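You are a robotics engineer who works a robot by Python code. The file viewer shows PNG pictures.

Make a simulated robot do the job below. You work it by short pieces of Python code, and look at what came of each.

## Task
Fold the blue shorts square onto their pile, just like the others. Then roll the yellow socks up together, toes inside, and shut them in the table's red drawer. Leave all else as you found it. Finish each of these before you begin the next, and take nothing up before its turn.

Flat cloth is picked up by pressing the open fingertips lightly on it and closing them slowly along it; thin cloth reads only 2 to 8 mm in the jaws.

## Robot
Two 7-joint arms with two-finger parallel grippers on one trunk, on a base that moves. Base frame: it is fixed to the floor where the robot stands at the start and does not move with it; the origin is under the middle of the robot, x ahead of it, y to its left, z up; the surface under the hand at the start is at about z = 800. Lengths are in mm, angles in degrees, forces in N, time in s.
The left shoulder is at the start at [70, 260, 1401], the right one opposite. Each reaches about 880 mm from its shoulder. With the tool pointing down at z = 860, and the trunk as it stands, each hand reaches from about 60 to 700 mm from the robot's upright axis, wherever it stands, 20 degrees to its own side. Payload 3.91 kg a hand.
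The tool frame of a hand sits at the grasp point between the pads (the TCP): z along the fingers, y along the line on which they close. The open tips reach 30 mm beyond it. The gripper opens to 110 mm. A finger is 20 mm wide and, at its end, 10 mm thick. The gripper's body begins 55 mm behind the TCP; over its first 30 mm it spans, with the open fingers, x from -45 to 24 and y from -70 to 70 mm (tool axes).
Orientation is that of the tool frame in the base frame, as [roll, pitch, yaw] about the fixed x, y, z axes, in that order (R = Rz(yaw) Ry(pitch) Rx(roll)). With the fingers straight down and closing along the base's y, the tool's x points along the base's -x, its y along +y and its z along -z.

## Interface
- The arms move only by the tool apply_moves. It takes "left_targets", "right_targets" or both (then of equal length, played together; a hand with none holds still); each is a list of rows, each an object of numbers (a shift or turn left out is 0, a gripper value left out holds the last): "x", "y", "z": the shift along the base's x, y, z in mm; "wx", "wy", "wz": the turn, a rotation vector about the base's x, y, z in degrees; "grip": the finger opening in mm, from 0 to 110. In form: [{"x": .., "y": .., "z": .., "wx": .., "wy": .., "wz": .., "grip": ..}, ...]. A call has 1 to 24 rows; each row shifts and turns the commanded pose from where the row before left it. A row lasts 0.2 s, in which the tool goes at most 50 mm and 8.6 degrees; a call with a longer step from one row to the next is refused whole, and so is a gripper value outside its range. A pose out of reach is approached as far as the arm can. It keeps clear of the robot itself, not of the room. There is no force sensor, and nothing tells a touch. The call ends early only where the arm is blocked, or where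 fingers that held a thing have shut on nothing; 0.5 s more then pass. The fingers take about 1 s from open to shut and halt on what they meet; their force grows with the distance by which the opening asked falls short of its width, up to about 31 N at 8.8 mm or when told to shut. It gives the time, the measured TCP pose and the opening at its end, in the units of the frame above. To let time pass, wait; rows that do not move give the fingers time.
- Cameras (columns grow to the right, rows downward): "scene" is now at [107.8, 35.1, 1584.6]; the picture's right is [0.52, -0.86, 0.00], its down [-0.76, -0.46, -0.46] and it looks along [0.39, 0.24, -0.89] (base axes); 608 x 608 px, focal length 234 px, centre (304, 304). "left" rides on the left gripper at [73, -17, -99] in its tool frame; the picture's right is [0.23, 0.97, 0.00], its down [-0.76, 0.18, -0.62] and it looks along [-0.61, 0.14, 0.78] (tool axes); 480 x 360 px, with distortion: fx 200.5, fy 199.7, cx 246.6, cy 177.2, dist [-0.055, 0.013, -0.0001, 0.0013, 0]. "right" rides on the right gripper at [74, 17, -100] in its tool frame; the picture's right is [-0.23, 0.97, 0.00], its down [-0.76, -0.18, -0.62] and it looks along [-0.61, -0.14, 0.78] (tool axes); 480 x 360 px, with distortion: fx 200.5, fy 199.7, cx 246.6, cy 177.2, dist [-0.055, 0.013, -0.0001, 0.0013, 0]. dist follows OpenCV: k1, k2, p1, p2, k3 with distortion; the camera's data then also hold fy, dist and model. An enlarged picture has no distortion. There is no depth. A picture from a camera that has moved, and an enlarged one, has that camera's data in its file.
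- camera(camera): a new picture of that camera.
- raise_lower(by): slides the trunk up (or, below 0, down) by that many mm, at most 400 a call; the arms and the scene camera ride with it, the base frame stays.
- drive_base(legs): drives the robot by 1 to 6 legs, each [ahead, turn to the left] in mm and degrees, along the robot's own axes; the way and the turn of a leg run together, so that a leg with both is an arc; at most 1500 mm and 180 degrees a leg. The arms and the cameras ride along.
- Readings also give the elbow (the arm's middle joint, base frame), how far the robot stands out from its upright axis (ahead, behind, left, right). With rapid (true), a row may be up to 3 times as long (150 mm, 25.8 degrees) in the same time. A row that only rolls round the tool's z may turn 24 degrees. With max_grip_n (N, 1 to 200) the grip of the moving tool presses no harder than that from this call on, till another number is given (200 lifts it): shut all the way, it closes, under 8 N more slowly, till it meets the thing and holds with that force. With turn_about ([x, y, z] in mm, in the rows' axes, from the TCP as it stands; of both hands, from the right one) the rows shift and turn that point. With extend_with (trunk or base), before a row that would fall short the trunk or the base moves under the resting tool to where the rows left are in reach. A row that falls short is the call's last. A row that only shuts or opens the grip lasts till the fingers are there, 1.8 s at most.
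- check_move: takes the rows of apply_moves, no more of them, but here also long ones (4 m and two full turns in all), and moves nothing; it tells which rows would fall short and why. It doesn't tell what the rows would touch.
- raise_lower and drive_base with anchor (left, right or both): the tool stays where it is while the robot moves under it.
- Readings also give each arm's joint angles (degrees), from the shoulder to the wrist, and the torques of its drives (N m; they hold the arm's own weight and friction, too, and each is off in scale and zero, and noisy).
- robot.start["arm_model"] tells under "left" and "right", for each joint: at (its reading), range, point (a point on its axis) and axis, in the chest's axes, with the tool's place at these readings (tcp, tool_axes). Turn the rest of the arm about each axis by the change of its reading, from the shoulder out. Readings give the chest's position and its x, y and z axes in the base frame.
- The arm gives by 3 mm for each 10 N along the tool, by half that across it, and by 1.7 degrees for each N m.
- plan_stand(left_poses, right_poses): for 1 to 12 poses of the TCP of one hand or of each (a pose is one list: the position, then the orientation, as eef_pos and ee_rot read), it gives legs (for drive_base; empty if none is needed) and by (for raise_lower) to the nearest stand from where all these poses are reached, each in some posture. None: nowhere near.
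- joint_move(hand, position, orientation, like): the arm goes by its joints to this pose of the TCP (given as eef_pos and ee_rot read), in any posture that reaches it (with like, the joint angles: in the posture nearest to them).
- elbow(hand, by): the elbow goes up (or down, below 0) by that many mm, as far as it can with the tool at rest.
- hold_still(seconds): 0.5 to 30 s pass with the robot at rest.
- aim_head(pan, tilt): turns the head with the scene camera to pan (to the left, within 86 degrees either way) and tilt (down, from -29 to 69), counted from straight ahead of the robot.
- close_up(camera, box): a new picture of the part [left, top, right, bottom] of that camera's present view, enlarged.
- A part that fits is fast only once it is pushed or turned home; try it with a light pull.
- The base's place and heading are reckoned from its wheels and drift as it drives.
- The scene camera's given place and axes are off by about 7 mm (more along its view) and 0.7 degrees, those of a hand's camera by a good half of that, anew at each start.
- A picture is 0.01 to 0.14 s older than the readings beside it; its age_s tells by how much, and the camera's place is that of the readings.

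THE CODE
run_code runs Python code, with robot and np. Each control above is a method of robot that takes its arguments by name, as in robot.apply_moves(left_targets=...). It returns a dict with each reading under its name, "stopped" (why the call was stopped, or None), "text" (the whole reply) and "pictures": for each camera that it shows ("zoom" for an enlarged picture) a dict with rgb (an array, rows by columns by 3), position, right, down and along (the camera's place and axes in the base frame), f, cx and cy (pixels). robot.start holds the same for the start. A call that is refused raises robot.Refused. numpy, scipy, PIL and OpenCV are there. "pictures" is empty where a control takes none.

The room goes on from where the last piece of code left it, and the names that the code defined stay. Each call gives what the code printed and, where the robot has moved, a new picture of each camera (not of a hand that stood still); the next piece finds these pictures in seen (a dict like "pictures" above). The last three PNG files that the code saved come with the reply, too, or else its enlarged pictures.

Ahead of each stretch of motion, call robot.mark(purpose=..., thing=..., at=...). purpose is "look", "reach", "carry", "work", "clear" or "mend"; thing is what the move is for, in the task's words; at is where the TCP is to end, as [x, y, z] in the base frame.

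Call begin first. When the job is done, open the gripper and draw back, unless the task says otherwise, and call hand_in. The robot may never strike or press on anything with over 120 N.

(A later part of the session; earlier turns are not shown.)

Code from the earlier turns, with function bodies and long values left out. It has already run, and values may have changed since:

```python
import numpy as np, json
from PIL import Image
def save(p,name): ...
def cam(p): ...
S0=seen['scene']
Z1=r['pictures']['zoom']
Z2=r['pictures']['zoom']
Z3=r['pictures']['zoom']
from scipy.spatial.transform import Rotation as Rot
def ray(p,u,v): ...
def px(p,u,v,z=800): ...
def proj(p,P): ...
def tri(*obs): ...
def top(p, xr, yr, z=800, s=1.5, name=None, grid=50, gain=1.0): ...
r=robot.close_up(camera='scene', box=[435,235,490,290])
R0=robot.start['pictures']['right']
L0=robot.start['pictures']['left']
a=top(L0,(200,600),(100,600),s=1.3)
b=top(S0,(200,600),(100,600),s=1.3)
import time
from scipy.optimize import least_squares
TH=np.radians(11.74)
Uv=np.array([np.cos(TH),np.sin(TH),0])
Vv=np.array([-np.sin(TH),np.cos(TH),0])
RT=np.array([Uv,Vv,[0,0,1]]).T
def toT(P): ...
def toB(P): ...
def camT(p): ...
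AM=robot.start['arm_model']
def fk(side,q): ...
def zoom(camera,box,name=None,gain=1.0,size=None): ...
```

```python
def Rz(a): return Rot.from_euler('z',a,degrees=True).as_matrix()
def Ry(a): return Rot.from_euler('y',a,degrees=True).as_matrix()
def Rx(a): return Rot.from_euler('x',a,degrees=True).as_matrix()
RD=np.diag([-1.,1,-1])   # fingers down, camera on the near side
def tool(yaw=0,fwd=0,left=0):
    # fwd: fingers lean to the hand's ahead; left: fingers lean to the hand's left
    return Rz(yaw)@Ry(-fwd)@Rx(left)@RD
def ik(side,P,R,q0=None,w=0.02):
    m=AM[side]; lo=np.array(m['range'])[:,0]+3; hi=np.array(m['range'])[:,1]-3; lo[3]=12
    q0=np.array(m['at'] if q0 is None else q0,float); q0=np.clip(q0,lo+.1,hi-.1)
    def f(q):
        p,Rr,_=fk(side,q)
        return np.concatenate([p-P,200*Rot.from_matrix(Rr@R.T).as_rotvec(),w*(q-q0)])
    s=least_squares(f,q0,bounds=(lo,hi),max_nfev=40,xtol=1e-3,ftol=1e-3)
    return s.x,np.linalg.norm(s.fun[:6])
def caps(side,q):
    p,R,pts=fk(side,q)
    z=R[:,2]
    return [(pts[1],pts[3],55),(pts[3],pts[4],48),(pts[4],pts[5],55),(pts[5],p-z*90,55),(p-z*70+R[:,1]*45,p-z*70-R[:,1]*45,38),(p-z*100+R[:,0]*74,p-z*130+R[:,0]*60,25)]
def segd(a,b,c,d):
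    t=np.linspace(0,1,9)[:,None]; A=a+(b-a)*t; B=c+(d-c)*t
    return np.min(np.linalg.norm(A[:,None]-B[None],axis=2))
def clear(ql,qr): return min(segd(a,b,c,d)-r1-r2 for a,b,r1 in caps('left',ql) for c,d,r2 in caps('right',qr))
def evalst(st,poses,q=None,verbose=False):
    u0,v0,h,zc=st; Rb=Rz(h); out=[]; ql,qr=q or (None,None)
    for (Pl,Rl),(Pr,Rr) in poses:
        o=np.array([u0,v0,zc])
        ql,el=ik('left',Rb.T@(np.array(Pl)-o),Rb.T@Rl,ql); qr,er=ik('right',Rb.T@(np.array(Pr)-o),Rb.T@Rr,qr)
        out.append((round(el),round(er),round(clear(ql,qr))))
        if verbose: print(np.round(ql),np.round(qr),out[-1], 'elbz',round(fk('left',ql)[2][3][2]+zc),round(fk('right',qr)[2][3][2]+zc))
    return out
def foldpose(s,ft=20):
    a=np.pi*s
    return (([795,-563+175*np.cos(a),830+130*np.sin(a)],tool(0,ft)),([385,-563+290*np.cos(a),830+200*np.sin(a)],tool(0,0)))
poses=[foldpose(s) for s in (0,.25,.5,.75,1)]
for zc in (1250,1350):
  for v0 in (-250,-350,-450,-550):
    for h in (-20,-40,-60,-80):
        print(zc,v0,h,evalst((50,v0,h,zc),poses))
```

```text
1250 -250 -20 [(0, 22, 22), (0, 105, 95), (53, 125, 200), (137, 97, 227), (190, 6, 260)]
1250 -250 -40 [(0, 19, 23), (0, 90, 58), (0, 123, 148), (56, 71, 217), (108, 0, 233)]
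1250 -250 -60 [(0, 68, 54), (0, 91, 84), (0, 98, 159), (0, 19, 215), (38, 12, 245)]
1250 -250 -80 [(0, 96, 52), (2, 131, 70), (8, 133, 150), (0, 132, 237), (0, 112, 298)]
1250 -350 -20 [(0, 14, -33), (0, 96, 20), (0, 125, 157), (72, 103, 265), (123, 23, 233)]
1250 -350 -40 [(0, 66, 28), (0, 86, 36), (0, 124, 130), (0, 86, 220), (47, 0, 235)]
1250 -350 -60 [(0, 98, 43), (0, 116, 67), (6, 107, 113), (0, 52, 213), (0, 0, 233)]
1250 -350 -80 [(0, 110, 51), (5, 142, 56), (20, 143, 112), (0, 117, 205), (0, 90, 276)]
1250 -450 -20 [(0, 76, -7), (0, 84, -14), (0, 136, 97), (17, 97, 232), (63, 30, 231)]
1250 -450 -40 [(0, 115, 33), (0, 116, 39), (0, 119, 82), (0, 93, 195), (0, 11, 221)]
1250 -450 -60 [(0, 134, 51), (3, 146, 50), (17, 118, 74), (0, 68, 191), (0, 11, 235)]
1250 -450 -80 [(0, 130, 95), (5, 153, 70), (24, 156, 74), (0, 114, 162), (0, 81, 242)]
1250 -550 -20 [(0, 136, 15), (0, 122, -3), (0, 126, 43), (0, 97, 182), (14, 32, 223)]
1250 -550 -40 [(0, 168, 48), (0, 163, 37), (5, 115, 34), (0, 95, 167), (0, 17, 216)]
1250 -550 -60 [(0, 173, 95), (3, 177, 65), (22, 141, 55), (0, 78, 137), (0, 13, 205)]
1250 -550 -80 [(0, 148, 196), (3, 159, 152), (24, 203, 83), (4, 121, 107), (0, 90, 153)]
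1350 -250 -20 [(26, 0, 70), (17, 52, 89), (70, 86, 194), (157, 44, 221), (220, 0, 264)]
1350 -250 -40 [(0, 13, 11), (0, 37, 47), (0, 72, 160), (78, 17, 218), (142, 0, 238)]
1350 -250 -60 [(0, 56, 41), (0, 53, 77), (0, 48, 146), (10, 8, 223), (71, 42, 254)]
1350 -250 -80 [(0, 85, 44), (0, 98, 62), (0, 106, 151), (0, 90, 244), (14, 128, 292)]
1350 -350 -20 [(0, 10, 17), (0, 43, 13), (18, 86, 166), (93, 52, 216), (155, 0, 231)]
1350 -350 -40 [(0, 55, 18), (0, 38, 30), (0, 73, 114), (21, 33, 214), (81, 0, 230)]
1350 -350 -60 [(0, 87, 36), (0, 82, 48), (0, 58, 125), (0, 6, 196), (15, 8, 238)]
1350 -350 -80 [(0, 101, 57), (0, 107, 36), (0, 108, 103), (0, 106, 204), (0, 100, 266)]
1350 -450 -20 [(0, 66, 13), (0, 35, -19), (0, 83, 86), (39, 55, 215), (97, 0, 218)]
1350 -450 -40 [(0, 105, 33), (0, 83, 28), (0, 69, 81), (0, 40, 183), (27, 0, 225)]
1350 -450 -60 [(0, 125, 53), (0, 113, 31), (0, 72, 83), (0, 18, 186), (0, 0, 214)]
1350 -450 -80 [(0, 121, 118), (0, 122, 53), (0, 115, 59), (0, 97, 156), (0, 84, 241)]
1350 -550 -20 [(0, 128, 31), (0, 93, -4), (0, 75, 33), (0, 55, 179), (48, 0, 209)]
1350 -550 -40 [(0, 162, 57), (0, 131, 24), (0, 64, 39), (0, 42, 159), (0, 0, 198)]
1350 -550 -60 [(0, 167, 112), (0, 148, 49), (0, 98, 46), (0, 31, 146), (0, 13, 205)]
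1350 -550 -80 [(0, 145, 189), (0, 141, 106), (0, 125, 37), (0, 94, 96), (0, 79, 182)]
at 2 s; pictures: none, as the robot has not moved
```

```python
def foldpose(s,ft=20,nt=20,nl=(20,0),yaw=(0,0)):
    a=np.pi*s
    return (([795,-563+175*np.cos(a),830+120*np.sin(a)],tool(yaw[0],ft)),([385,-563+290*np.cos(a),830+190*np.sin(a)],tool(yaw[1],nt,0)))
for nt in (0,25):
  poses=[foldpose(s,25,nt) for s in (0,.25,.5,.75,1)]
  for zc in (1350,1420):
   for u0 in (0,60):
    for v0,h in ((-250,-30),(-250,-50),(-350,-30),(-350,-45),(-450,-30),(-450,-45)):
        print(nt,zc,u0,v0,h,evalst((u0,v0,h,zc),poses))
evalst((50,-300,-40,1380),poses,verbose=True)
```

```text
0 1350 0 -250 -30 [(16, 13, 66), (6, 30, 47), (57, 66, 152), (139, 14, 202), (201, 0, 240)]
0 1350 0 -250 -50 [(0, 67, 48), (0, 53, 56), (0, 36, 113), (65, 0, 203), (126, 37, 239)]
0 1350 0 -350 -30 [(0, 58, 36), (0, 29, -5), (7, 66, 124), (80, 29, 191), (140, 0, 217)]
0 1350 0 -350 -45 [(0, 93, 43), (0, 75, 40), (0, 47, 80), (26, 0, 191), (85, 0, 219)]
0 1350 0 -450 -30 [(0, 109, 40), (0, 81, 10), (0, 61, 47), (28, 36, 185), (85, 0, 212)]
0 1350 0 -450 -45 [(0, 140, 55), (0, 116, 32), (0, 55, 70), (0, 12, 154), (32, 0, 209)]
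0 1350 60 -250 -30 [(0, 0, 8), (0, 43, 47), (24, 77, 175), (108, 32, 211), (171, 0, 244)]
0 1350 60 -250 -50 [(0, 30, 19), (0, 28, 60), (0, 57, 130), (36, 0, 211), (97, 4, 234)]
0 1350 60 -350 -30 [(0, 29, -12), (0, 33, 7), (0, 77, 117), (48, 43, 209), (108, 0, 225)]
0 1350 60 -350 -45 [(0, 59, 13), (0, 41, 44), (0, 65, 125), (0, 25, 191), (54, 0, 229)]
0 1350 60 -450 -30 [(0, 83, 3), (0, 54, 4), (0, 74, 88), (0, 47, 188), (51, 0, 218)]
0 1350 60 -450 -45 [(0, 107, 17), (0, 85, 26), (0, 61, 94), (0, 33, 179), (0, 0, 213)]
0 1420 0 -250 -30 [(50, 13, 90), (31, 0, 46), (79, 28, 145), (163, 0, 202), (231, 4, 250)]
0 1420 0 -250 -50 [(0, 70, 102), (0, 47, 39), (9, 0, 121), (89, 0, 206), (157, 65, 247)]
0 1420 0 -350 -30 [(16, 60, 116), (0, 21, 21), (29, 28, 115), (105, 0, 194), (171, 0, 221)]
0 1420 0 -350 -45 [(0, 97, 83), (0, 65, 24), (0, 8, 76), (51, 0, 192), (117, 14, 225)]
0 1420 0 -450 -30 [(0, 114, 107), (0, 70, 4), (0, 22, 48), (53, 0, 176), (117, 0, 210)]
0 1420 0 -450 -45 [(0, 145, 92), (0, 104, 30), (0, 31, 53), (2, 0, 163), (65, 0, 210)]
0 1420 60 -250 -30 [(13, 0, 98), (0, 3, 61), (46, 39, 164), (132, 0, 211), (201, 0, 252)]
0 1420 60 -250 -50 [(0, 33, 30), (0, 7, 22), (0, 19, 114), (60, 0, 213), (128, 33, 244)]
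0 1420 60 -350 -30 [(0, 32, 34), (0, 0, -22), (0, 39, 117), (72, 3, 203), (140, 0, 229)]
0 1420 60 -350 -45 [(0, 62, 24), (0, 29, 11), (0, 27, 93), (20, 0, 203), (86, 0, 227)]
0 1420 60 -450 -30 [(0, 87, 30), (0, 42, -17), (0, 36, 63), (19, 8, 189), (84, 0, 218)]
0 1420 60 -450 -45 [(0, 111, 39), (0, 71, 9), (0, 23, 70), (0, 0, 163), (33, 0, 218)]
25 1350 0 -250 -30 [(16, 0, 119), (6, 0, 90), (57, 0, 162), (139, 0, 227), (201, 0, 260)]
25 1350 0 -250 -50 [(0, 9, 49), (0, 0, 36), (0, 0, 126), (65, 0, 230), (126, 0, 253)]
25 1350 0 -350 -30 [(0, 9, 54), (0, 0, 12), (7, 0, 138), (80, 0, 212), (140, 0, 241)]
25 1350 0 -350 -45 [(0, 46, 49), (0, 15, 13), (0, 0, 93), (26, 0, 224), (85, 0, 247)]
25 1350 0 -450 -30 [(0, 73, 53), (0, 27, -7), (0, 0, 56), (28, 0, 209), (85, 0, 242)]
25 1350 0 -450 -45 [(0, 103, 56), (0, 65, 11), (0, 0, 62), (0, 0, 175), (32, 0, 259)]
25 1350 60 -250 -30 [(0, 0, 81), (0, 0, 68), (24, 5, 177), (108, 0, 238), (171, 0, 266)]
25 1350 60 -250 -50 [(0, 0, 48), (0, 0, 72), (0, 0, 152), (36, 0, 243), (97, 0, 259)]
25 1350 60 -350 -30 [(0, 0, 27), (0, 0, 28), (0, 5, 116), (48, 0, 228), (108, 0, 251)]
25 1350 60 -350 -45 [(0, 16, 21), (0, 0, 32), (0, 0, 141), (0, 0, 218), (54, 0, 259)]
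25 1350 60 -450 -30 [(0, 52, 17), (0, 9, -8), (0, 8, 96), (0, 0, 200), (51, 0, 256)]
25 1350 60 -450 -45 [(0, 73, 22), (0, 39, 8), (0, 0, 102), (0, 0, 199), (0, 0, 265)]
25 1420 0 -250 -30 [(50, 0, 141), (31, 0, 106), (79, 0, 173), (163, 0, 225), (231, 0, 269)]
25 1420 0 -250 -50 [(0, 19, 121), (0, 0, 51), (9, 0, 173), (89, 0, 236), (157, 33, 257)]
25 1420 0 -350 -30 [(16, 20, 146), (0, 0, 57), (29, 0, 151), (105, 0, 223), (171, 0, 243)]
25 1420 0 -350 -45 [(0, 55, 104), (0, 4, 12), (0, 0, 98), (51, 0, 227), (117, 0, 245)]
25 1420 0 -450 -30 [(0, 83, 131), (0, 18, 5), (0, 0, 83), (53, 0, 214), (117, 0, 235)]
25 1420 0 -450 -45 [(0, 111, 107), (0, 55, 15), (0, 0, 48), (2, 0, 213), (65, 0, 249)]
25 1420 60 -250 -30 [(13, 0, 163), (0, 0, 123), (46, 0, 188), (132, 0, 236), (201, 0, 273)]
25 1420 60 -250 -50 [(0, 0, 69), (0, 0, 55), (0, 0, 143), (60, 0, 247), (128, 2, 261)]
25 1420 60 -350 -30 [(0, 0, 81), (0, 0, 32), (0, 0, 145), (72, 0, 234), (140, 0, 254)]
25 1420 60 -350 -45 [(0, 23, 53), (0, 0, 21), (0, 0, 108), (20, 0, 241), (86, 0, 254)]
25 1420 60 -450 -30 [(0, 59, 61), (0, 0, -12), (0, 0, 72), (19, 0, 229), (84, 0, 247)]
25 1420 60 -450 -45 [(0, 79, 61), (0, 27, -4), (0, 0, 88), (0, 0, 189), (33, 0, 263)]
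[ 28.   5.   4.  56.  24. -61.  11.] [ 16. -17. -93.  72.  12. -73.  43.] (0, 0, 47) elbz 1061 1039
[ 33.   6.  -8.  64.  33. -76.  11.] [ 20.  -9. -80. 103.  10. -96.  33.] (0, 0, 42) elbz 1079 1034
[ 50.  -2. -14.  39.  30. -69.  22.] [  13.   -4.  -44.  117.   17. -105.  -10.] (0, 0, 128) elbz 1159 1019
[ 61.  -6. -29.  12.  -1. -50.  63.] [ 16. -15.   2.  99.  10. -96. -50.] (56, 0, 238) elbz 1222 1038
[ 55.  -8. -32.  12.   1. -39.  66.] [ 25. -13.  24.  66.  -3. -72. -57.] (120, 0, 254) elbz 1189 1054
at 2 s; pictures: none, as the robot has not moved
```

```python
def bodyclear(side,q):
    best=1e9
    for k,(a,b,r) in enumerate(caps(side,q)):
        t=np.linspace(0.5 if k==0 else 0,1,7)[:,None]; P=a+(b-a)*t
        col=np.hypot(P[:,0],P[:,1])-130
        d=np.maximum(np.abs(P-np.array([10,0,-50]))-np.array([125,185,120]),0); ch=np.linalg.norm(d,axis=1)
        best=min(best,np.min(np.minimum(col,ch))-r)
    return best
def evalseq(seq,q=None,verbose=False):
    out=[]; ql,qr=q or (None,None)
    for (u0,v0,h,zc),(Pl,Rl),(Pr,Rr) in seq:
        o=np.array([u0,v0,zc]); Rb=Rz(h)
        ql,el=ik('left',Rb.T@(np.array(Pl)-o),Rb.T@Rl,ql); qr,er=ik('right',Rb.T@(np.array(Pr)-o),Rb.T@Rr,qr)
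        out.append((round(el),round(er),round(clear(ql,qr)),round(min(bodyclear('left',ql),bodyclear('right',qr)))))
        if verbose: print(np.round(ql),np.round(qr),out[-1], 'elbz',round(fk('left',ql)[2][3][2]+zc),round(fk('right',qr)[2][3][2]+zc))
    return out
def plan1(u0,v0,h,zc,D,ft=25,nt=25):
    s1=(u0,v0,h,zc); s2=(u0+D*np.cos(np.radians(h)),v0+D*np.sin(np.radians(h)),h,zc)
    def T(u,v,zt,l): 
        R=tool(0,l); return (np.array([u,v,zt])-30*R[:,2],R)
    du=(s2[0]-u0)/2; dv=(s2[1]-v0)/2
    return [(s1,T(785,-388,802,ft),T(390,-273,802,nt)),(s1,T(785-du,-563-dv,925,ft),T(390-du,-563-dv,1030,nt)),(s2,T(785,-738,810,ft),T(390,-853,810,nt))]
for h in (-60,-70,-80):
  for d0 in (60,120,180):
    for zc in (1300,1370):
        u0,v0=20,-d0
        print(h,d0,zc,evalseq(plan1(u0,v0,h,zc,200)))
```

```text
-60 60 1300 [(0, 0, 96, -44), (0, 21, 171, -24), (19, 0, 257, 7)]
-60 60 1370 [(0, 0, 129, -39), (0, 0, 156, -35), (46, 0, 255, 19)]
-60 120 1300 [(0, 0, 76, -47), (0, 25, 186, -38), (0, 0, 241, -21)]
-60 120 1370 [(0, 0, 80, -45), (0, 0, 159, -50), (9, 0, 258, -12)]
-60 180 1300 [(0, 0, 54, -55), (0, 27, 190, -49), (0, 0, 237, -40)]
-60 180 1370 [(0, 0, 50, -55), (0, 0, 172, -53), (0, 0, 234, -34)]
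-70 60 1300 [(0, 3, 87, -27), (0, 0, 186, 65), (0, 1, 243, 40)]
-70 60 1370 [(0, 1, 92, -42), (0, 0, 157, 54), (17, 24, 266, 29)]
-70 120 1300 [(0, 10, 74, -55), (0, 31, 191, -11), (0, 0, 235, 2)]
-70 120 1370 [(0, 8, 71, -55), (0, 21, 174, -14), (0, 0, 237, 15)]
-70 180 1300 [(0, 18, 56, -55), (0, 32, 167, -18), (0, 0, 234, -19)]
-70 180 1370 [(0, 18, 55, -55), (0, 18, 165, -21), (0, 0, 230, -20)]
-80 60 1300 [(0, 32, 97, -45), (0, 14, 188, 52), (0, 63, 261, 40)]
-80 60 1370 [(0, 32, 103, -51), (0, 15, 168, 48), (0, 85, 286, 30)]
-80 120 1300 [(0, 34, 75, -55), (0, 91, 173, -5), (0, 41, 249, 33)]
-80 120 1370 [(0, 34, 77, -55), (0, 21, 162, 46), (0, 60, 251, 17)]
-80 180 1300 [(0, 38, 49, -55), (0, 88, 139, -36), (0, 23, 241, 27)]
-80 180 1370 [(0, 38, 54, -55), (0, 72, 129, -51), (0, 39, 240, 11)]
at 2 s; pictures: none, as the robot has not moved
```

```python
ST=dict(r)  # latest readings
def upd(r):
    global ST
    for k,v in r.items():
        if k not in('pictures',): ST[k]=v
    return r
ST={}; upd(robot.start)
def poseB(side): return np.array(ST[side+'_eef_pos'],float), Rot.from_euler('xyz',ST[side+'_ee_rot'],degrees=True).as_matrix()
def drow(a,b,g=None):
    d=b[0]-a[0]; w=np.degrees(Rot.from_matrix(b[1]@a[1].T).as_rotvec())
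    row=dict(x=float(d[0]),y=float(d[1]),z=float(d[2]),wx=float(w[0]),wy=float(w[1]),wz=float(w[2]))
    if g is not None: row['grip']=float(g)
    return row
def chk(seq):
    # seq: (stance,(Pl,Rl),(Pr,Rr)) in the table frame -> same poses relative to the robot as it stands now
    x,y,hh=ST['robot x, y, heading']; Rn=Rz(hh); on=np.array([x,y,ST['chest position'][2]])
    cl,cr=poseB('left'),poseB('right'); L=[];R_=[]
    for (u0,v0,h,zc),pl,pr in seq:
        M=Rn@Rz(h).T; o=np.array([u0,v0,zc])
        nl=(M@(np.array(pl[0])-o)+on,M@pl[1]); nr=(M@(np.array(pr[0])-o)+on,M@pr[1])
        L.append(drow(cl,nl));R_.append(drow(cr,nr));cl,cr=nl,nr
    return robot.check_move(left_targets=L,right_targets=R_)
def T(u,v,zt,l=0,yaw=0,left=0):
    R=tool(yaw,l,left); return (np.array([u,v,zt],float)-30*R[:,2],R)
def cand(u0,v0,h1,h2,zc,ft=25,nt=15):
    S=lambda f:(u0,v0,h1+(h2-h1)*f,zc)
    return [(S(0),T(785,-388,880,ft),T(390,-273,860,nt)),(S(0),T(785,-388,802,ft),T(390,-273,802,nt)),(S(.2),T(785,-450,900,ft),T(390,-380,960,nt)),(S(.5),T(785,-563,940,ft),T(390,-563,1030,nt)),(S(.8),T(785,-670,900,ft),T(390,-750,960,nt)),(S(1),T(785,-738,810,ft),T(390,-853,810,nt))]
for a in [(60,-330,-15,-58,1340),(60,-400,-10,-50,1340),(60,-400,-25,-50,1340)]:
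    s=cand(*a); print(a,evalseq(s)); c=chk(s); print(c['text'])
```

```text
(60, -330, -15, -58, 1340) [(0, 0, -9, -27), (0, 0, 17, -21), (0, 27, 41, -12), (0, 55, 137, -13), (0, 1, 182, -27), (5, 0, 242, -4)]
left hand would fall short: row 6 (row 6: the arm is stretched; short by 12.0 mm and 1.0 degrees; the last pose is in reach with the trunk moved by -150.0 mm; with extend_with the robot looks for a place from which the rows are in reach)
right hand would fall short: row 1, 2, 3, 4, 5, 6 (row 1: the arm would meet the robot's body; short by 32.0 mm and 3.0 degrees; another posture of the arm reaches the last pose; with extend_with the robot looks for a place from which the rows are in reach)
(60, -400, -10, -50, 1340) [(0, 0, -45, -47), (0, 0, -8, -44), (0, 28, 10, -25), (0, 60, 129, -7), (0, 14, 180, -22), (0, 0, 223, -23)]
right hand would fall short: row 1, 2, 3, 4, 5, 6 (row 1: the arm would meet the robot's body; short by 108.0 mm and 9.0 degrees; another posture of the arm reaches the last pose; with extend_with the robot looks for a place from which the rows are in reach)
(60, -400, -25, -50, 1340) [(0, 21, -10, -55), (0, 16, -14, -55), (0, 16, 13, -51), (0, 54, 137, -25), (0, 11, 184, -28), (0, 0, 224, -23)]
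right hand would fall short: row 1, 2, 3, 4, 5, 6 (row 1: the arm would meet the robot's body; short by 199.0 mm and 18.0 degrees; another posture of the arm reaches the last pose; with extend_with the robot looks for a place from which the rows are in reach)
at 2 s; pictures: scene
```

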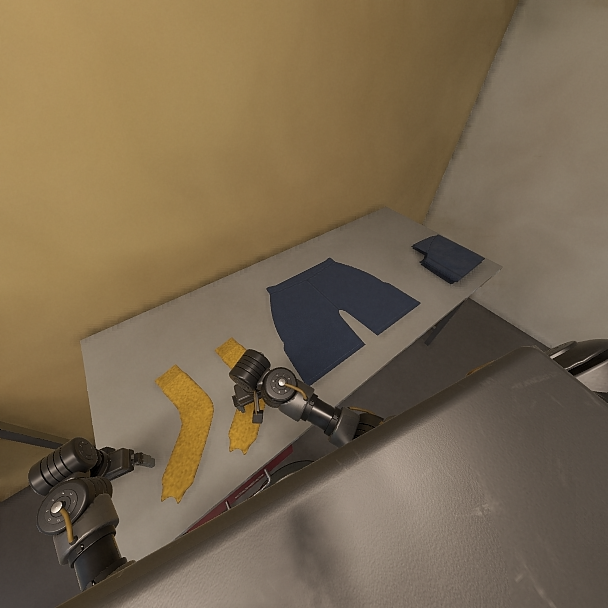

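```python
import re
def chk1(side,poses):
    c=poseB(side); rows=[]
    for p in poses: rows.append(drow(c,p)); c=p
    return robot.check_move(**{side+'_targets':rows})['text']
def short(t):
    m=re.search(r'short by ([\d.]+) mm',t)
    if not m: return 'ok'
    why=re.search(r'\(row \d+: ([^;]*);',t).group(1)
    return m.group(1)+('B' if 'body' in why else 'S' if 'stretch' in why else 'J' if 'joint' in why or 'limit' in why else '?'+why)
t0=time.time()
for z in (830,1030):
  print('z',z)
  for x in (300,400,500):
    print(x,[ (y,short(chk1('right',[(np.array([x,y,z],float),tool(30,0))]))) for y in (50,120,190,260)])
print(time.time()-t0)
# trunk probe: hand low, pointing back at the column
for y in (0,-100,-200):
    print(y,chk1('right',[(np.array([350,y,800.]),tool(0,0)),(np.array([-50,y,800.]),tool(0,0))]))
```

```text
z 830
300 [(50, 'ok'), (120, '108.0B'), (190, '188.0B'), (260, '257.0B')]
400 [(50, '58.0B'), (120, '122.0B'), (190, '186.0B'), (260, '257.0B')]
500 [(50, '118.0B'), (120, '165.0B'), (190, '222.0B'), (260, '282.0B')]
z 1030
300 [(50, '105.0J'), (120, '124.0B'), (190, '167.0B'), (260, '244.0B')]
400 [(50, '85.0J'), (120, '124.0B'), (190, '179.0B'), (260, '246.0B')]
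500 [(50, '132.0B'), (120, '168.0B'), (190, '219.0B'), (260, '286.0B')]
4.399977445602417
0 right hand would fall short: row 2 (row 2: the arm would meet the robot's body; short by 89.0 mm and 0.0 degrees; no clear posture reaches the last pose from here; it does with the base -100.0 mm ahead and 0.0 to the left; with extend_with the robot looks for a place from which the rows are in reach)
-100 right hand would fall short: row 2 (row 2: the arm would meet the robot's body; short by 89.0 mm and 0.0 degrees; no clear posture reaches the last pose from here; it does with the base -100.0 mm ahead and 0.0 to the left; with extend_with the robot looks for a place from which the rows are in reach)
-200 every row is in reach
at 2 s; pictures: scene
```

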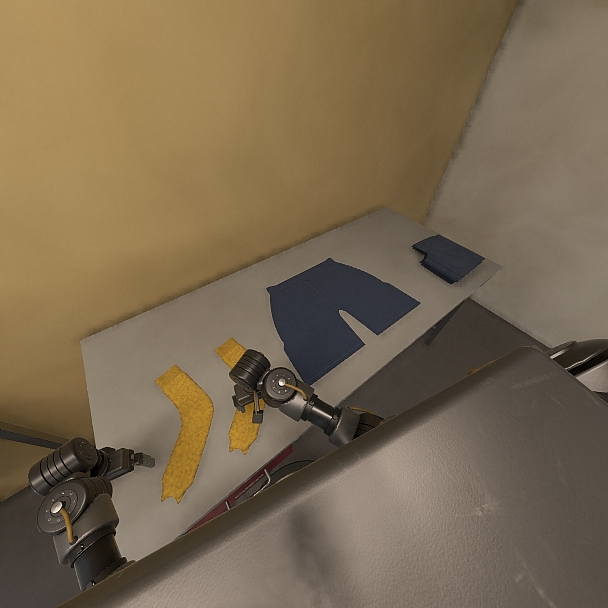

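```python
for x in (-100,-170):
    print(x,chk1('right',[(np.array([250,-400,800.]),tool(0,0)),(np.array([x,-400,800.]),tool(0,0)),(np.array([x,-50,800.]),tool(0,0))])[:120])
def arc(st,d,dh):
    u,v,h,z=st
    c=d if abs(dh)<1e-6 else d*np.sinc(dh/360)
    a=np.radians(h+dh/2); return (u+c*np.cos(a),v+c*np.sin(a),h+dh,z)
def fpath(s,ft,nt,el=0,hf=115,hn=190):
    a=np.pi*s; k=np.sin(a)**1.0
    l=el*max(0,(s-.5)*2)
    return T(390,-563+272*np.cos(a),803+hn*k,nt,0,l),T(787,-563+160*np.cos(a),803+hf*k,ft,0,l)
def candR(u1,v1,h1,zc,d,h2,ft,nt,sw,el=0):
    s1=(u1,v1,h1,zc); seq=[]
    n,f=fpath(0,ft,nt); seq.append((s1,(n[0]+[0,0,60],n[1]),(f[0]+[0,0,60],f[1])))
    for s in (0,sw/2,sw): seq.append((s1,*fpath(s,ft,nt,el)))
    for k in (.5,1): seq.append((arc(s1,d*k,(h2-h1)*k),*fpath(sw,ft,nt,el)))
    s2=arc(s1,d,h2-h1)
    for s in ((1+sw)/2,1): seq.append((s2,*fpath(s,ft,nt,el)))
    return seq
for a in [(150,-850,60,1330,-120,20,20,10,.55),(150,-880,58,1330,-60,22,25,15,.55),(150,-820,58,1370,-160,22,20,15,.5)]:
    s=candR(*a); print(a,np.round(s[-1][0]),evalseq(s)); print(chk(s)['text'])
```

```text
-100 right hand would fall short: row 2, 3 (row 2: the arm would meet the robot's body; short by 312.0 mm and 0.0 degrees; no
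-170 right hand would fall short: row 2, 3 (row 2: the arm would meet the robot's body; short by 384.0 mm and 0.0 degrees; no
(150, -850, 60, 1330, -120, 20, 20, 10, 0.55) [  60. -926.   20. 1330.] [(0, 0, 245, -2), (0, 0, 245, 2), (17, 0, 226, -27), (54, 0, 190, -28), (60, 0, 178, -7), (52, 70, 192, 43), (29, 24, 105, 14), (0, 30, 94, 11)]
left hand would fall short: row 2, 3, 4, 5, 6, 7, 8 (row 2: the arm would meet the robot's body; short by 60.0 mm and 0.0 degrees; the last pose is in reach with the trunk moved by -250.0 mm; with extend_with the robot looks for a place from which the rows are in reach)
right hand would fall short: row 6, 7, 8 (row 6: the arm is stretched; short by 142.0 mm and 10.0 degrees; the last pose is in reach with the trunk moved by -100.0 mm; with extend_with the robot looks for a place from which the rows are in reach)
(150, -880, 58, 1330, -60, 22, 25, 15, 0.55) [ 105. -918.   22. 1330.] [(0, 0, 245, 3), (0, 12, 244, 7), (6, 0, 203, -25), (41, 0, 198, -26), (41, 0, 192, 47), (40, 31, 183, 40), (17, 0, 146, 41), (0, 0, 127, 0)]
left hand would fall short: row 3, 6, 7, 8 (row 3: the arm would meet the robot's body; short by 137.0 mm and 0.0 degrees; another posture of the arm reaches the last pose; with extend_with the robot looks for a place from which the rows are in reach)
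right hand would fall short: row 2, 6, 7 (row 2: the arm is stretched; short by 27.0 mm and 0.0 degrees; another posture of the arm reaches the last pose; with extend_with the robot looks for a place from which the rows are in reach)
(150, -820, 58, 1370, -160, 22, 20, 15, 0.5) [  29. -921.   22. 1370.] [(0, 0, 253, -18), (0, 0, 253, -11), (0, 0, 237, -42), (21, 0, 206, -23), (24, 0, 182, -8), (25, 98, 179, 4), (0, 47, 96, 1), (0, 55, 113, 8)]
left hand would fall short: row 1, 2, 3, 4, 5, 6, 7, 8 (row 1: the arm would meet the robot's body; short by 70.0 mm and 12.0 degrees; the last pose is in reach with the trunk moved by -300.0 mm; with extend_with the robot looks for a place from which the rows are in reach)
right hand would fall short: row 6, 7, 8 (row 6: the arm is stretched; short by 199.0 mm and 13.0 degrees; the last pose is in reach with the trunk moved by -200.0 mm; with extend_with the robot looks for a place from which the rows are in reach)
at 2 s; pictures: scene
```

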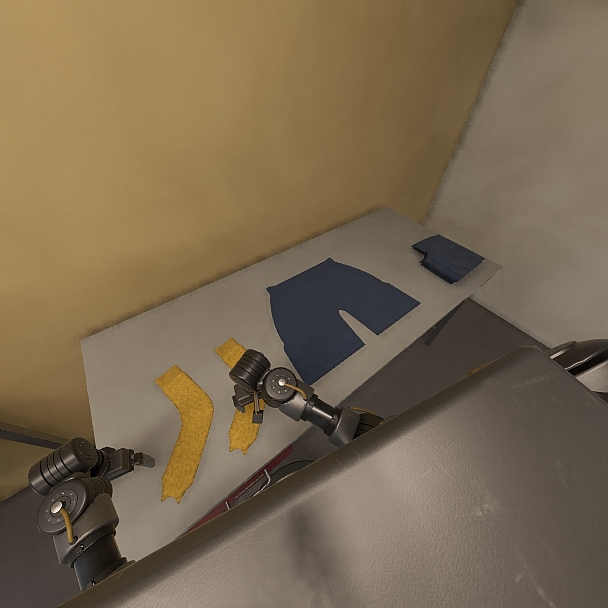

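```python
def cat(t):
    if 'every row' in t: return 'ok'
    if 'another posture' in t: return 'P '
    m=re.search(r'trunk moved by (-?\d+)',t)
    return '. '
for z in (830,950,1100):
  print('z',z,' y=',list(range(-200,201,50)))
  for x in (200,300,400,500,600,700):
    print(x,' '.join(cat(chk1('right',[(np.array([x,y,z],float),tool(0,0))])) for y in range(-200,201,50)))
```

```text
z 830  y= [-200, -150, -100, -50, 0, 50, 100, 150, 200]
200 ok ok ok ok ok ok ok .  . 
300 ok ok ok ok ok ok P  .  . 
400 ok ok ok ok ok P  P  .  . 
500 ok ok ok P  P  .  .  .  . 
600 ok ok P  P  .  .  .  .  . 
700 .  .  .  .  .  .  .  .  . 
z 950  y= [-200, -150, -100, -50, 0, 50, 100, 150, 200]
200 ok ok P  P  P  P  .  .  . 
300 P  P  P  P  P  P  .  .  . 
400 P  P  P  ok ok ok .  .  . 
500 P  P  ok ok P  P  P  .  . 
600 ok ok ok ok P  P  .  .  . 
700 ok ok .  .  .  .  .  .  . 
z 1100  y= [-200, -150, -100, -50, 0, 50, 100, 150, 200]
200 .  .  .  .  .  .  .  .  . 
300 .  .  P  P  P  P  P  .  . 
400 P  P  P  P  P  P  P  P  . 
500 P  P  P  P  P  P  P  .  . 
600 P  P  P  P  P  P  .  .  . 
700 P  P  ok ok P  .  .  .  .
at 2 s; pictures: scene
```

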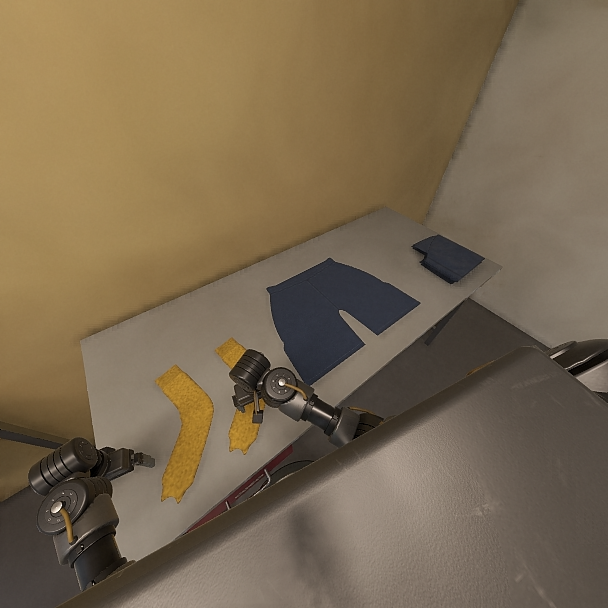

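```python
def ikfam(side,P,R,n=14,seed=0):
    m=AM[side]; lo=np.array(m['range'])[:,0]+1; hi=np.array(m['range'])[:,1]-1; sg=1 if side=='left' else -1
    out=[]; q=np.array(m['at'],float)
    for j3 in np.linspace(-20,140,n):
        q[2]=sg*j3; idx=[0,1,3,4,5,6]
        def f(x):
            qq=q.copy(); qq[idx]=x; p,Rr,_=fk(side,qq)
            return np.concatenate([p-P,200*Rot.from_matrix(Rr@R.T).as_rotvec()])
        x0=np.clip(q[idx],lo[idx]+.1,hi[idx]-.1); x0[2]=max(x0[2],40)
        s=least_squares(f,x0,bounds=(lo[idx],hi[idx]),max_nfev=30,xtol=1e-3,ftol=1e-3)
        q[idx]=s.x
        if np.linalg.norm(s.fun)<3: out.append(q.copy())
    return out
for x,z in ((250,830),(350,830),(450,830),(550,830),(400,950),(500,950),(600,950),(450,1100)):
    a,b=-100,250
    for i in range(5):
        m_=(a+b)/2
        if cat(chk1('right',[(np.array([x,m_,z],float),tool(0,0))]))!='. ': a=m_
        else: b=m_
    F=ikfam('right',np.array([x,a,z-1400.8]),tool(0,0))
    if F:
        q=max(F,key=lambda q:q[1]); print(x,z,round(a),np.round(q),np.round(fk('right',q)[2][3]))
    else: print(x,z,a,None)
```

```text
250 830 86 [ 36. -12. -91.  73. -82. -53. 171.] [ 285. -152. -294.]
350 830 108 [ 34. -15. -66.  54. -73. -64. 136.] [ 279. -133. -290.]
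450 830 75 [ 39. -15. -54.  41. -61. -63. 110.] [ 311. -140. -267.]
550 830 -12 [ 46. -11. -42.  26. -49. -60.  82.] [ 351. -169. -238.]
400 950 53 [  19.  -10.  -54.   91.   27. -113.   29.] [ 210. -171. -341.]
500 950 108 [ 64. -22. -78.  33. -80. -30. 140.] [ 378.  -90. -143.]
600 950 42 [ 60. -19. -29.  16. -52. -69.  81.] [ 388. -122. -153.]
450 1100 140.625 None
at 2 s; pictures: scene
```

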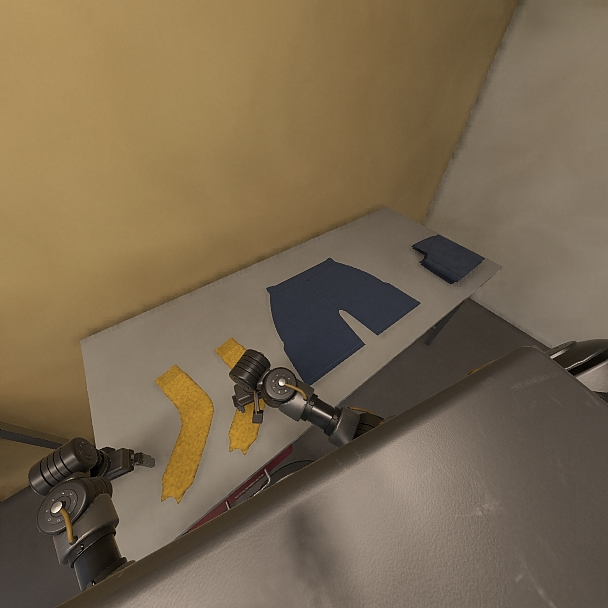

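```python
def lim(side):
    m=AM[side]; lo=np.array(m['range'])[:,0]+7; hi=np.array(m['range'])[:,1]-7; lo[3]=18; lo[1]=-8; return lo,hi
def ik(side,P,R,q0=None,w=0.02):
    m=AM[side]; lo,hi=lim(side)
    q0=np.array(m['at'] if q0 is None else q0,float); q0=np.clip(q0,lo+.1,hi-.1)
    def f(q):
        p,Rr,_=fk(side,q); E=Rr@R.T
        return np.concatenate([p-P,100*np.array([E[2,1]-E[1,2],E[0,2]-E[2,0],E[1,0]-E[0,1]]),[100*(3-np.trace(E))*.5],w*(q-q0)])
    s=least_squares(f,q0,bounds=(lo,hi),max_nfev=40,xtol=1e-3,ftol=1e-3)
    return s.x,np.linalg.norm(s.fun[:7])
def candL(u1,v1,h,zc,D,ft,nt):
    s1=(u1,v1,h,zc); s2=arc(s1,D,0); du,dv=s2[0]-u1,s2[1]-v1
    return [(s1,T(787,-403,803,ft),T(390,-291,803,nt)),
            (s1,T(775-du/2,-563-dv/2,900,ft),T(390-du/2,-563-dv/2,990,nt)),
            (s2,T(787,-723,812,ft),T(390,-835,812,nt))]
res=[]
for h in (-55,-65,-75):
  for v1 in (-40,-100,-160):
    for zc in (1270,1340):
        D=220; u2=233+70*np.cos(np.radians(h))-130*np.sin(np.radians(-h)); u1=u2-D*np.cos(np.radians(h))
        print(h,round(u1),v1,zc,evalseq(candL(u1,v1,h,zc,D,25,30)))
```

```text
-55 40 -40 1270 [(0, 0, 133, -16), (0, 99, 169, -7), (12, 0, 267, 62)]
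-55 40 -40 1340 [(4, 0, 184, -9), (0, 9, 206, -11), (35, 72, 264, 19)]
-55 40 -100 1270 [(0, 0, 109, -17), (0, 0, 199, 78), (0, 0, 249, 51)]
-55 40 -100 1340 [(0, 0, 121, -11), (0, 4, 173, -15), (0, 59, 230, 1)]
-55 40 -160 1270 [(0, 5, 99, -20), (0, 33, 208, -17), (0, 10, 241, -9)]
-55 40 -160 1340 [(0, 0, 92, -19), (0, 1, 188, -12), (0, 49, 222, -10)]
-65 52 -40 1270 [(0, 0, 125, 11), (0, 0, 200, 91), (0, 0, 249, 70)]
-65 52 -40 1340 [(0, 0, 136, -19), (0, 0, 180, 78), (0, 0, 262, 70)]
-65 52 -100 1270 [(0, 14, 128, -4), (0, 0, 209, 85), (0, 0, 251, 75)]
-65 52 -100 1340 [(0, 2, 112, -16), (0, 0, 192, 75), (0, 0, 243, 60)]
-65 52 -160 1270 [(0, 24, 121, -21), (5, 33, 197, -5), (0, 49, 282, -9)]
-65 52 -160 1340 [(0, 15, 103, -21), (0, 12, 205, -8), (0, 0, 243, -6)]
-75 69 -40 1270 [(0, 22, 156, 11), (0, 0, 209, 69), (0, 0, 250, 60)]
-75 69 -40 1340 [(0, 16, 141, -7), (0, 0, 193, 54), (0, 17, 250, 52)]
-75 69 -100 1270 [(0, 32, 148, -16), (5, 0, 203, 67), (0, 0, 269, 68)]
-75 69 -100 1340 [(0, 22, 126, -20), (0, 0, 198, 56), (0, 0, 242, 51)]
-75 69 -160 1270 [(0, 37, 131, -20), (12, 69, 195, 8), (0, 102, 281, -8)]
-75 69 -160 1340 [(0, 30, 110, -20), (0, 61, 204, -19), (0, 0, 242, 10)]
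at 2 s; pictures: none, as the robot has not moved
```

```python
for z in (780,):
  print('z',z,' y=',list(range(-300,1,25)))
  for x in (50,0,-50,-100,-150,-200,-250):
    print(x,' '.join(cat(chk1('right',[(np.array([x,y,z],float),tool(90,0))])) for y in range(-300,1,25)))
```

```text
z 780  y= [-300, -275, -250, -225, -200, -175, -150, -125, -100, -75, -50, -25, 0]
50 ok ok ok ok ok ok ok ok ok ok ok ok ok
0 ok ok ok ok ok ok ok ok .  .  .  .  . 
-50 ok ok ok ok ok ok .  .  .  .  .  .  . 
-100 ok ok ok ok P  ok .  .  .  .  .  .  . 
-150 ok ok P  P  P  P  .  .  .  .  .  .  . 
-200 P  P  P  P  P  P  P  .  .  .  .  .  . 
-250 P  P  P  P  P  P  P  P  P  P  P  P  P
at 2 s; pictures: scene
```

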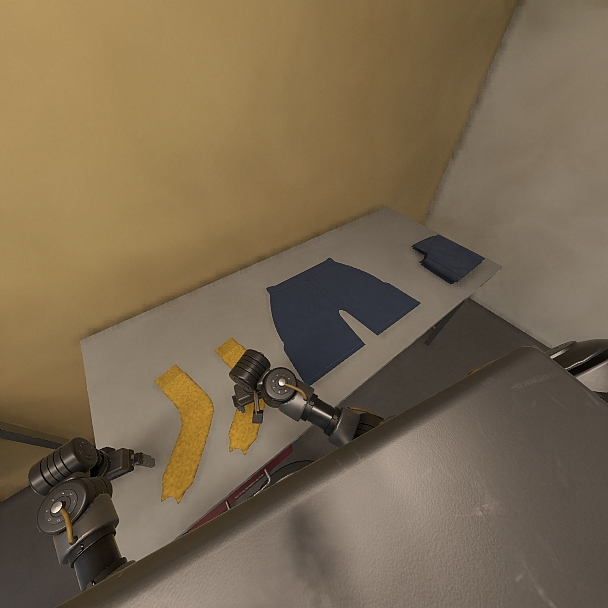

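```python
def rel(st,p):
    Rb=Rz(st[2]); return Rb.T@(p[0]-np.array([st[0],st[1],st[3]])),Rb.T@p[1]
for a in [(40,-30,-61,1300,230,25,30),(60,-30,-60,1300,210,22,30)]:
  s=candL(*a); print(a,np.round(s[-1][0]))
  for k in range(3):
    st,pl,pr=s[k]
    print('pose',k,np.round(rel(st,pl)[0]),np.round(rel(st,pr)[0]))
    for q in ikfam('right',*rel(st,pr),n=9): print('   R',np.round(q),np.round(fk('right',q)[2][3]))
    for q in ikfam('left',*rel(st,pl),n=5): print('   L',np.round(q),np.round(fk('left',q)[2][3]))
```

```text
(40, -30, -61, 1300, 230, 25, 30) [ 152. -231.  -61. 1300.]
pose 0 [ 682.  461. -470.] [ 391.  166. -471.]
   R [  1. -22. -40.  89.  16. -75. -40.] [  99. -100. -343.]
   R [ 27.  -6. -60.  85. -49. -65.  54.] [ 254. -192. -325.]
   R [ 43.  -4. -80.  85. -51. -53.  80.] [ 328. -203. -272.]
   R [  57.   -6. -100.   86.  -46.  -43.   99.] [ 381. -190. -206.]
   R [  71.  -12. -120.   87.  -36.  -34.  117.] [ 409. -152. -132.]
   L [ 45.  21. -20.  43. -21. -71.  84.] [ 343.  386. -231.]
   L [ 53.   3.  20.  27.  50. -47.  -3.] [ 390.  288. -202.]
   L [ 64.   2.  60.  19.  55. -14. -30.] [ 414.  300. -154.]
   L [ 70.  -1. 100.  32.  45.  10. -63.] [ 424.  283. -136.]
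   L [  79.    1.  140.   44.   17.   22. -100.] [437. 284. -95.]
pose 1 [ 701.  373. -373.] [ 514.   35. -284.]
   R [ 76.  13. -80. 101. -70. -24. 108.] [ 436. -314.  -84.]
   R [  89.   13. -100.  104.  -53.  -17.  115.] [ 446. -313.  -10.]
   R [ 102.    8. -120.  105.  -35.  -12.  123.] [ 443. -285.   65.]
   R [ 114.   -2. -140.  106.  -14.   -9.  132.] [ 426. -228.  129.]
   L [ 46.  13. -20.  60.   6. -93.  62.] [ 356.  337. -237.]
pose 2 [ 732.  306. -461.] [ 636.  -97. -462.]
   R [ 33. -13.  20.  63. -44. -80. -29.] [ 296. -185. -296.]
   R [ 37.  -1.  -0.  56. -65. -62.   5.] [ 325. -253. -282.]
   R [ 42.   7. -20.  55. -66. -46.  21.] [ 343. -293. -262.]
   R [ 47.  13. -40.  56. -63. -32.  34.] [ 360. -323. -237.]
   R [ 54.  17. -60.  59. -57. -20.  46.] [ 377. -344. -206.]
   R [ 61.  19. -80.  62. -49.  -9.  58.] [ 395. -355. -172.]
   R [  69.   19. -100.   64.  -38.   -1.   71.] [ 412. -356. -134.]
   R [  77.   17. -120.   67.  -25.    5.   84.] [ 428. -343.  -96.]
   R [  84.   11. -140.   68.   -9.    8.   99.] [ 440. -316.  -62.]
   L [ 59.  -2. -20.  14.  18. -63.  58.] [ 408.  238. -172.]
   L [ 72.  -5. 140.  16.  17.  46. -86.] [ 422.  246. -142.]
(60, -30, -60, 1300, 210, 22, 30) [ 165. -212.  -60. 1300.]
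pose 0 [ 681.  433. -469.] [ 384.  142. -471.]
   R [ -2. -22. -40.  93.  28. -75. -52.] [  80. -100. -344.]
   R [ 26.  -3. -60.  90. -53. -65.  59.] [ 252. -214. -330.]
   R [ 42.  -1. -80.  90. -53. -55.  83.] [ 327. -226. -278.]
   R [  57.   -3. -100.   91.  -46.  -45.  101.] [ 382. -213. -211.]
   R [  71.   -9. -120.   92.  -36.  -37.  118.] [ 414. -174. -135.]
   R [  84.  -21. -140.   93.  -22.  -31.  136.] [ 412. -107.  -61.]
   L [ 46.  20. -20.  43. -30. -72.  92.] [ 349.  381. -227.]
   L [ 53.   1.  20.  29.  53. -50.  -5.] [ 391.  274. -202.]
   L [ 64.  -1.  60.  21.  58. -17. -31.] [ 416.  282. -154.]
   L [ 71.  -3. 100.  33.  48.   9. -63.] [ 426.  269. -131.]
   L [ 80.  -1. 140.  46.  20.  23. -99.] [439. 271. -88.]
pose 1 [ 708.  343. -372.] [ 514.    6. -284.]
   R [  23.  -19.  -20.  109.   21. -114.  -53.] [ 234. -125. -314.]
   L [ 48.  10. -20.  57.  13. -93.  56.] [ 367.  313. -230.]
pose 2 [ 748.  273. -460.] [ 645. -130. -462.]
   R [ 35.  -8.  20.  59. -54. -76. -20.] [ 311. -219. -290.]
   R [ 39.   2.  -0.  53. -66. -59.   6.] [ 331. -276. -275.]
   R [ 43.  10. -20.  53. -67. -44.  21.] [ 346. -312. -255.]
   R [ 48.  15. -40.  55. -64. -29.  33.] [ 361. -340. -230.]
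   R [ 54.  19. -60.  58. -57. -17.  45.] [ 376. -361. -201.]
   R [ 62.  22. -80.  61. -49.  -7.  57.] [ 392. -372. -167.]
   R [  70.   22. -100.   64.  -38.    1.   69.] [ 408. -373. -131.]
   R [  77.   20. -120.   66.  -24.    7.   83.] [ 423. -362.  -95.]
   R [  84.   15. -140.   67.   -9.   10.   97.] [ 437. -336.  -62.]
at 2 s; pictures: none, as the robot has not moved
```

```python
from scipy.spatial.transform import Slerp
from scipy.interpolate import PchipInterpolator
def pose(side):
    P,R=poseB(side); return P@RT, RT.T@R
def tip(side):
    P,R=pose(side); return np.round(P+30*R[:,2],1)
def stance():
    x,y,h=ST['robot x, y, heading']; p=toT([x,y,0]); return (float(p[0]),float(p[1]),round(h-np.degrees(TH),2),ST['chest position'][2])
def show():
    print('t',ST['time'],'stance',stance(),'stopped',ST.get('stopped'))
    for s in('left','right'):
        P,R=pose(s); print(s,'tip',tip(s),'zdir',np.round(R[:,2],2),'ydir',np.round(R[:,1],2),'w',ST[s+'_width'],'q',ST[s+'_joint angles'])
CMD={}
def cmdpose(side):
    return CMD.get(side) or pose(side)
def mkrows(paths,speed=42,wspeed=7.5,n=None,ease=True):
    # paths: side -> list of (P,R[,grip]) in the table frame, equal counts
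    sides=list(paths); W={s:[cmdpose(s)]+[(np.array(w[0],float),w[1]) for w in paths[s]] for s in sides}
    m=len(W[sides[0]])-1; dur=[]
    for i in range(m):
        dur.append(max(max(np.linalg.norm(W[s][i+1][0]-W[s][i][0])/speed,np.degrees(Rot.from_matrix(W[s][i+1][1]@W[s][i][1].T).magnitude())/wspeed,1e-3) for s in sides))
    tk=np.concatenate([[0],np.cumsum(dur)]); N=n or max(1,int(np.ceil(tk[-1]*(1.12 if ease else 1))))
    while True:
        w=np.ones(N)
        if ease and N>=4: w[0]=.6;w[-1]=.5
        ts=np.minimum(np.concatenate([[0],np.cumsum(w)])/w.sum()*tk[-1],tk[-1]); out={}; ok=True
        for s in sides:
            Ps=np.array([w_[0] for w_ in W[s]]); P=PchipInterpolator(tk,Ps)(ts) if m>1 else Ps[0]+np.outer(ts/tk[-1],Ps[1]-Ps[0])
            Rs=Slerp(tk,Rot.from_matrix(np.array([w_[1] for w_ in W[s]])))(ts).as_matrix(); rows=[]
            gs=[(w_[2] if len(w_)>2 else None) for w_ in paths[s]]
            for i in range(N):
                seg=min(m-1,int(np.searchsorted(tk,(ts[i]+ts[i+1])/2,side='right'))-1)
                rw=drow((toB(P[i]),RT@Rs[i]),(toB(P[i+1]),RT@Rs[i+1]),gs[seg]); rows.append(rw)
                if np.linalg.norm([rw['x'],rw['y'],rw['z']])>49.5 or np.linalg.norm([rw['wx'],rw['wy'],rw['wz']])>8.5: ok=False
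            out[s]=rows
        if ok: return out
        N+=1
def go(left=None,right=None,check=False,quiet=False,kw={},**o):
    paths={s:p for s,p in(('left',left),('right',right)) if p}
    rows=mkrows(paths,**o); N=len(next(iter(rows.values())))
    if check:
        k=int(np.ceil(N/24)); 
        if k>1: rows=mkrows(paths,**{**o,'n':N}); rows={s:[merge(r_[i:i+k]) for i in range(0,N,k)] for s,r_ in rows.items()}
        t=robot.check_move(**{s+'_targets':r_ for s,r_ in rows.items()})['text']; print(N,'rows:',t); return 'every row' in t
    for i in range(0,N,24):
        r=upd(robot.apply_moves(**{s+'_targets':r_[i:i+24] for s,r_ in rows.items()},**kw))
        if r['stopped']:
            print('STOPPED',r['stopped']); CMD.clear(); show(); return False
    for s,p in paths.items(): CMD[s]=(np.array(p[-1][0],float),p[-1][1])
    if not quiet: show()
    return True
def merge(rs):
    R=np.eye(3); d=np.zeros(3)
    for r_ in rs: R=Rot.from_rotvec([r_['wx'],r_['wy'],r_['wz']],degrees=True).as_matrix()@R; d+=[r_['x'],r_['y'],r_['z']]
    return drow((np.zeros(3),np.eye(3)),(d,R))
def mark(purpose,thing,at): robot.mark(purpose=purpose,thing=thing,at=[round(float(a)) for a in toB(at)])
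def here(st,p):
    # the pose that is p once the robot stands at st, as it is now
    c=stance(); P,R=rel(st,p); return Rz(c[2])@P+[c[0],c[1],c[3]],Rz(c[2])@R
def drive(legs,**k):
    r=upd(robot.drive_base(legs=[[float(a),float(b)] for a,b in legs],**k))
    if k.get('anchor')!='both': CMD.clear()
    CMD.clear(); show(); return r
def trunk(by,**k):
    r=upd(robot.raise_lower(by=float(by),**k)); CMD.clear(); return r
def jmove(side,p,like=None):
    a=dict(hand=side,position=toB(p[0]).tolist(),orientation=Rot.from_matrix(RT@p[1]).as_euler('xyz',degrees=True).tolist())
    if like is not None: a['like']=[float(x) for x in like]
    r=upd(robot.joint_move(**a)); CMD.pop(side,None); return r
S1=(55,-41,-61,1300)
hl=here(S1,T(775,-403,860,25)); hr=here(S1,T(385,-285,860,30))
print(hl[0],hr[0])
p0=pose('left')
go(left=[(p0[0]+[50,10,70],tool(0,5),60),(*hl,40)],check=True)
for q in ikfam('right',*rel(S1,T(385,-285,860,30)),n=17): print(np.round(q))
```

```text
[736.85619005 296.11413832 987.98923361] [390.26184996  77.68226053 986.78076211]
11 rows: left hand would fall short: row 1, 2, 3 (row 1: the arm would meet the robot's body; short by 5.0 mm and 1.0 degrees; another posture of the arm reaches the last pose; with extend_with the robot looks for a place from which the rows are in reach)
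[ 18. -16. -40.  94. -82. -81.  66.]
[ 26. -12. -50.  93. -83. -74.  79.]
[ 33.  -9. -60.  94. -81. -67.  90.]
[ 41.  -7. -70.  95. -76. -61.  97.]
[ 49.  -6. -80.  96. -71. -55. 104.]
[ 56.  -6. -90.  97. -65. -49. 111.]
[  65.   -7. -100.   98.  -58.  -44.  118.]
[  73.  -10. -110.   99.  -50.  -40.  125.]
[  81.  -14. -120.  100.  -42.  -36.  133.]
[  89.  -20. -130.  100.  -32.  -32.  141.]
at 2 s; pictures: scene
```

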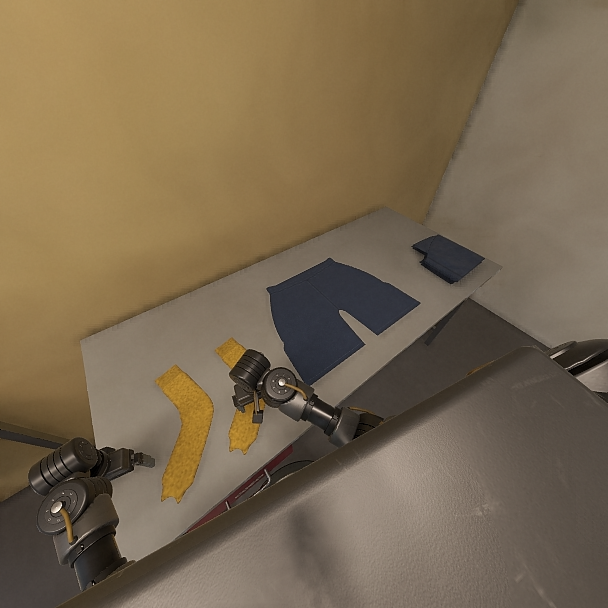

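```python
go(left=[(*hl,40)],check=True)
for q in ikfam('left',*rel(S1,T(775,-403,860,25)),n=17): print(np.round(q))
```

```text
10 rows: every row is in reach
[ 43.   9. -10.  54.  60. -80.   3.]
[ 46.   4.   0.  50.  68. -70. -11.]
[ 48.   1.  10.  48.  71. -62. -20.]
[ 51.  -2.  20.  48.  72. -53. -27.]
[ 53.  -5.  30.  48.  72. -45. -33.]
[ 56.  -7.  40.  49.  71. -37. -39.]
[ 59.  -9.  50.  50.  69. -29. -45.]
[ 62. -11.  60.  51.  66. -22. -50.]
[ 65. -12.  70.  53.  63. -15. -56.]
[ 69. -13.  80.  55.  58.  -9. -62.]
[ 72. -13.  90.  57.  53.  -3. -68.]
[ 76. -13. 100.  59.  48.   2. -75.]
[ 80. -12. 110.  61.  41.   6. -81.]
[ 84. -11. 120.  63.  34.  10. -88.]
[ 87.  -9. 130.  64.  26.  12. -96.]
[  90.   -6.  140.   65.   17.   14. -104.]
at 2 s; pictures: scene
```

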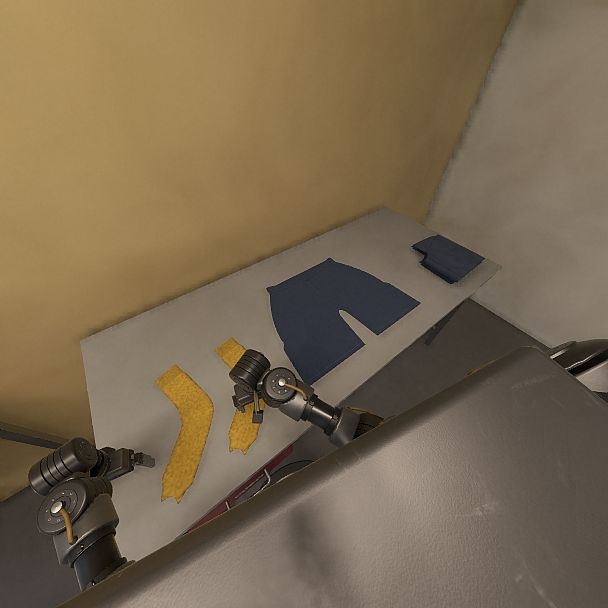

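```python
mark('reach','blue shorts, waist corner',[775,-403,885])
go(left=[(*hl,40)],quiet=True)
mark('reach','blue shorts, hem corner',[385,-285,885])
r=jmove('right',hr,like=[54,-6,-88,96,-66,-50,110]); print(r['stopped']); show()
if not r['stopped']:
    drive([(70,-49)])
```

```text
None
t 6.4 stance (-0.6, 0.3, np.float64(-12.04), 1401.8) stopped None
left tip [745.6 305.7 960.3] zdir [ 0.28  0.32 -0.91] ydir [-0.75  0.66 -0.  ] w 40.5 q [37.6, 16.5, -14.6, 64.3, 22.3, -88.1, 42.6]
right tip [400.5  89.3 960.9] zdir [ 0.33  0.38 -0.87] ydir [-0.75  0.66 -0.  ] w 110.0 q [54.8, -5.4, -88.2, 96.9, -65.7, -50.8, 110.2]
t 9.7 stance (52.1, -37.3, np.float64(-61.94), 1401.7) stopped None
left tip [ 765.2 -418.5  960.2] zdir [ 0.42 -0.01 -0.91] ydir [ 0.02  1.   -0.  ] w 40.5 q [37.6, 16.5, -14.6, 64.5, 22.3, -88.2, 42.6]
right tip [ 378.5 -291.   960.6] zdir [ 0.5  -0.01 -0.87] ydir [ 0.03  1.   -0.  ] w 110.0 q [54.8, -5.4, -88.1, 96.8, -65.9, -50.8, 110.3]
at 10 s; pictures: scene, right, left
```

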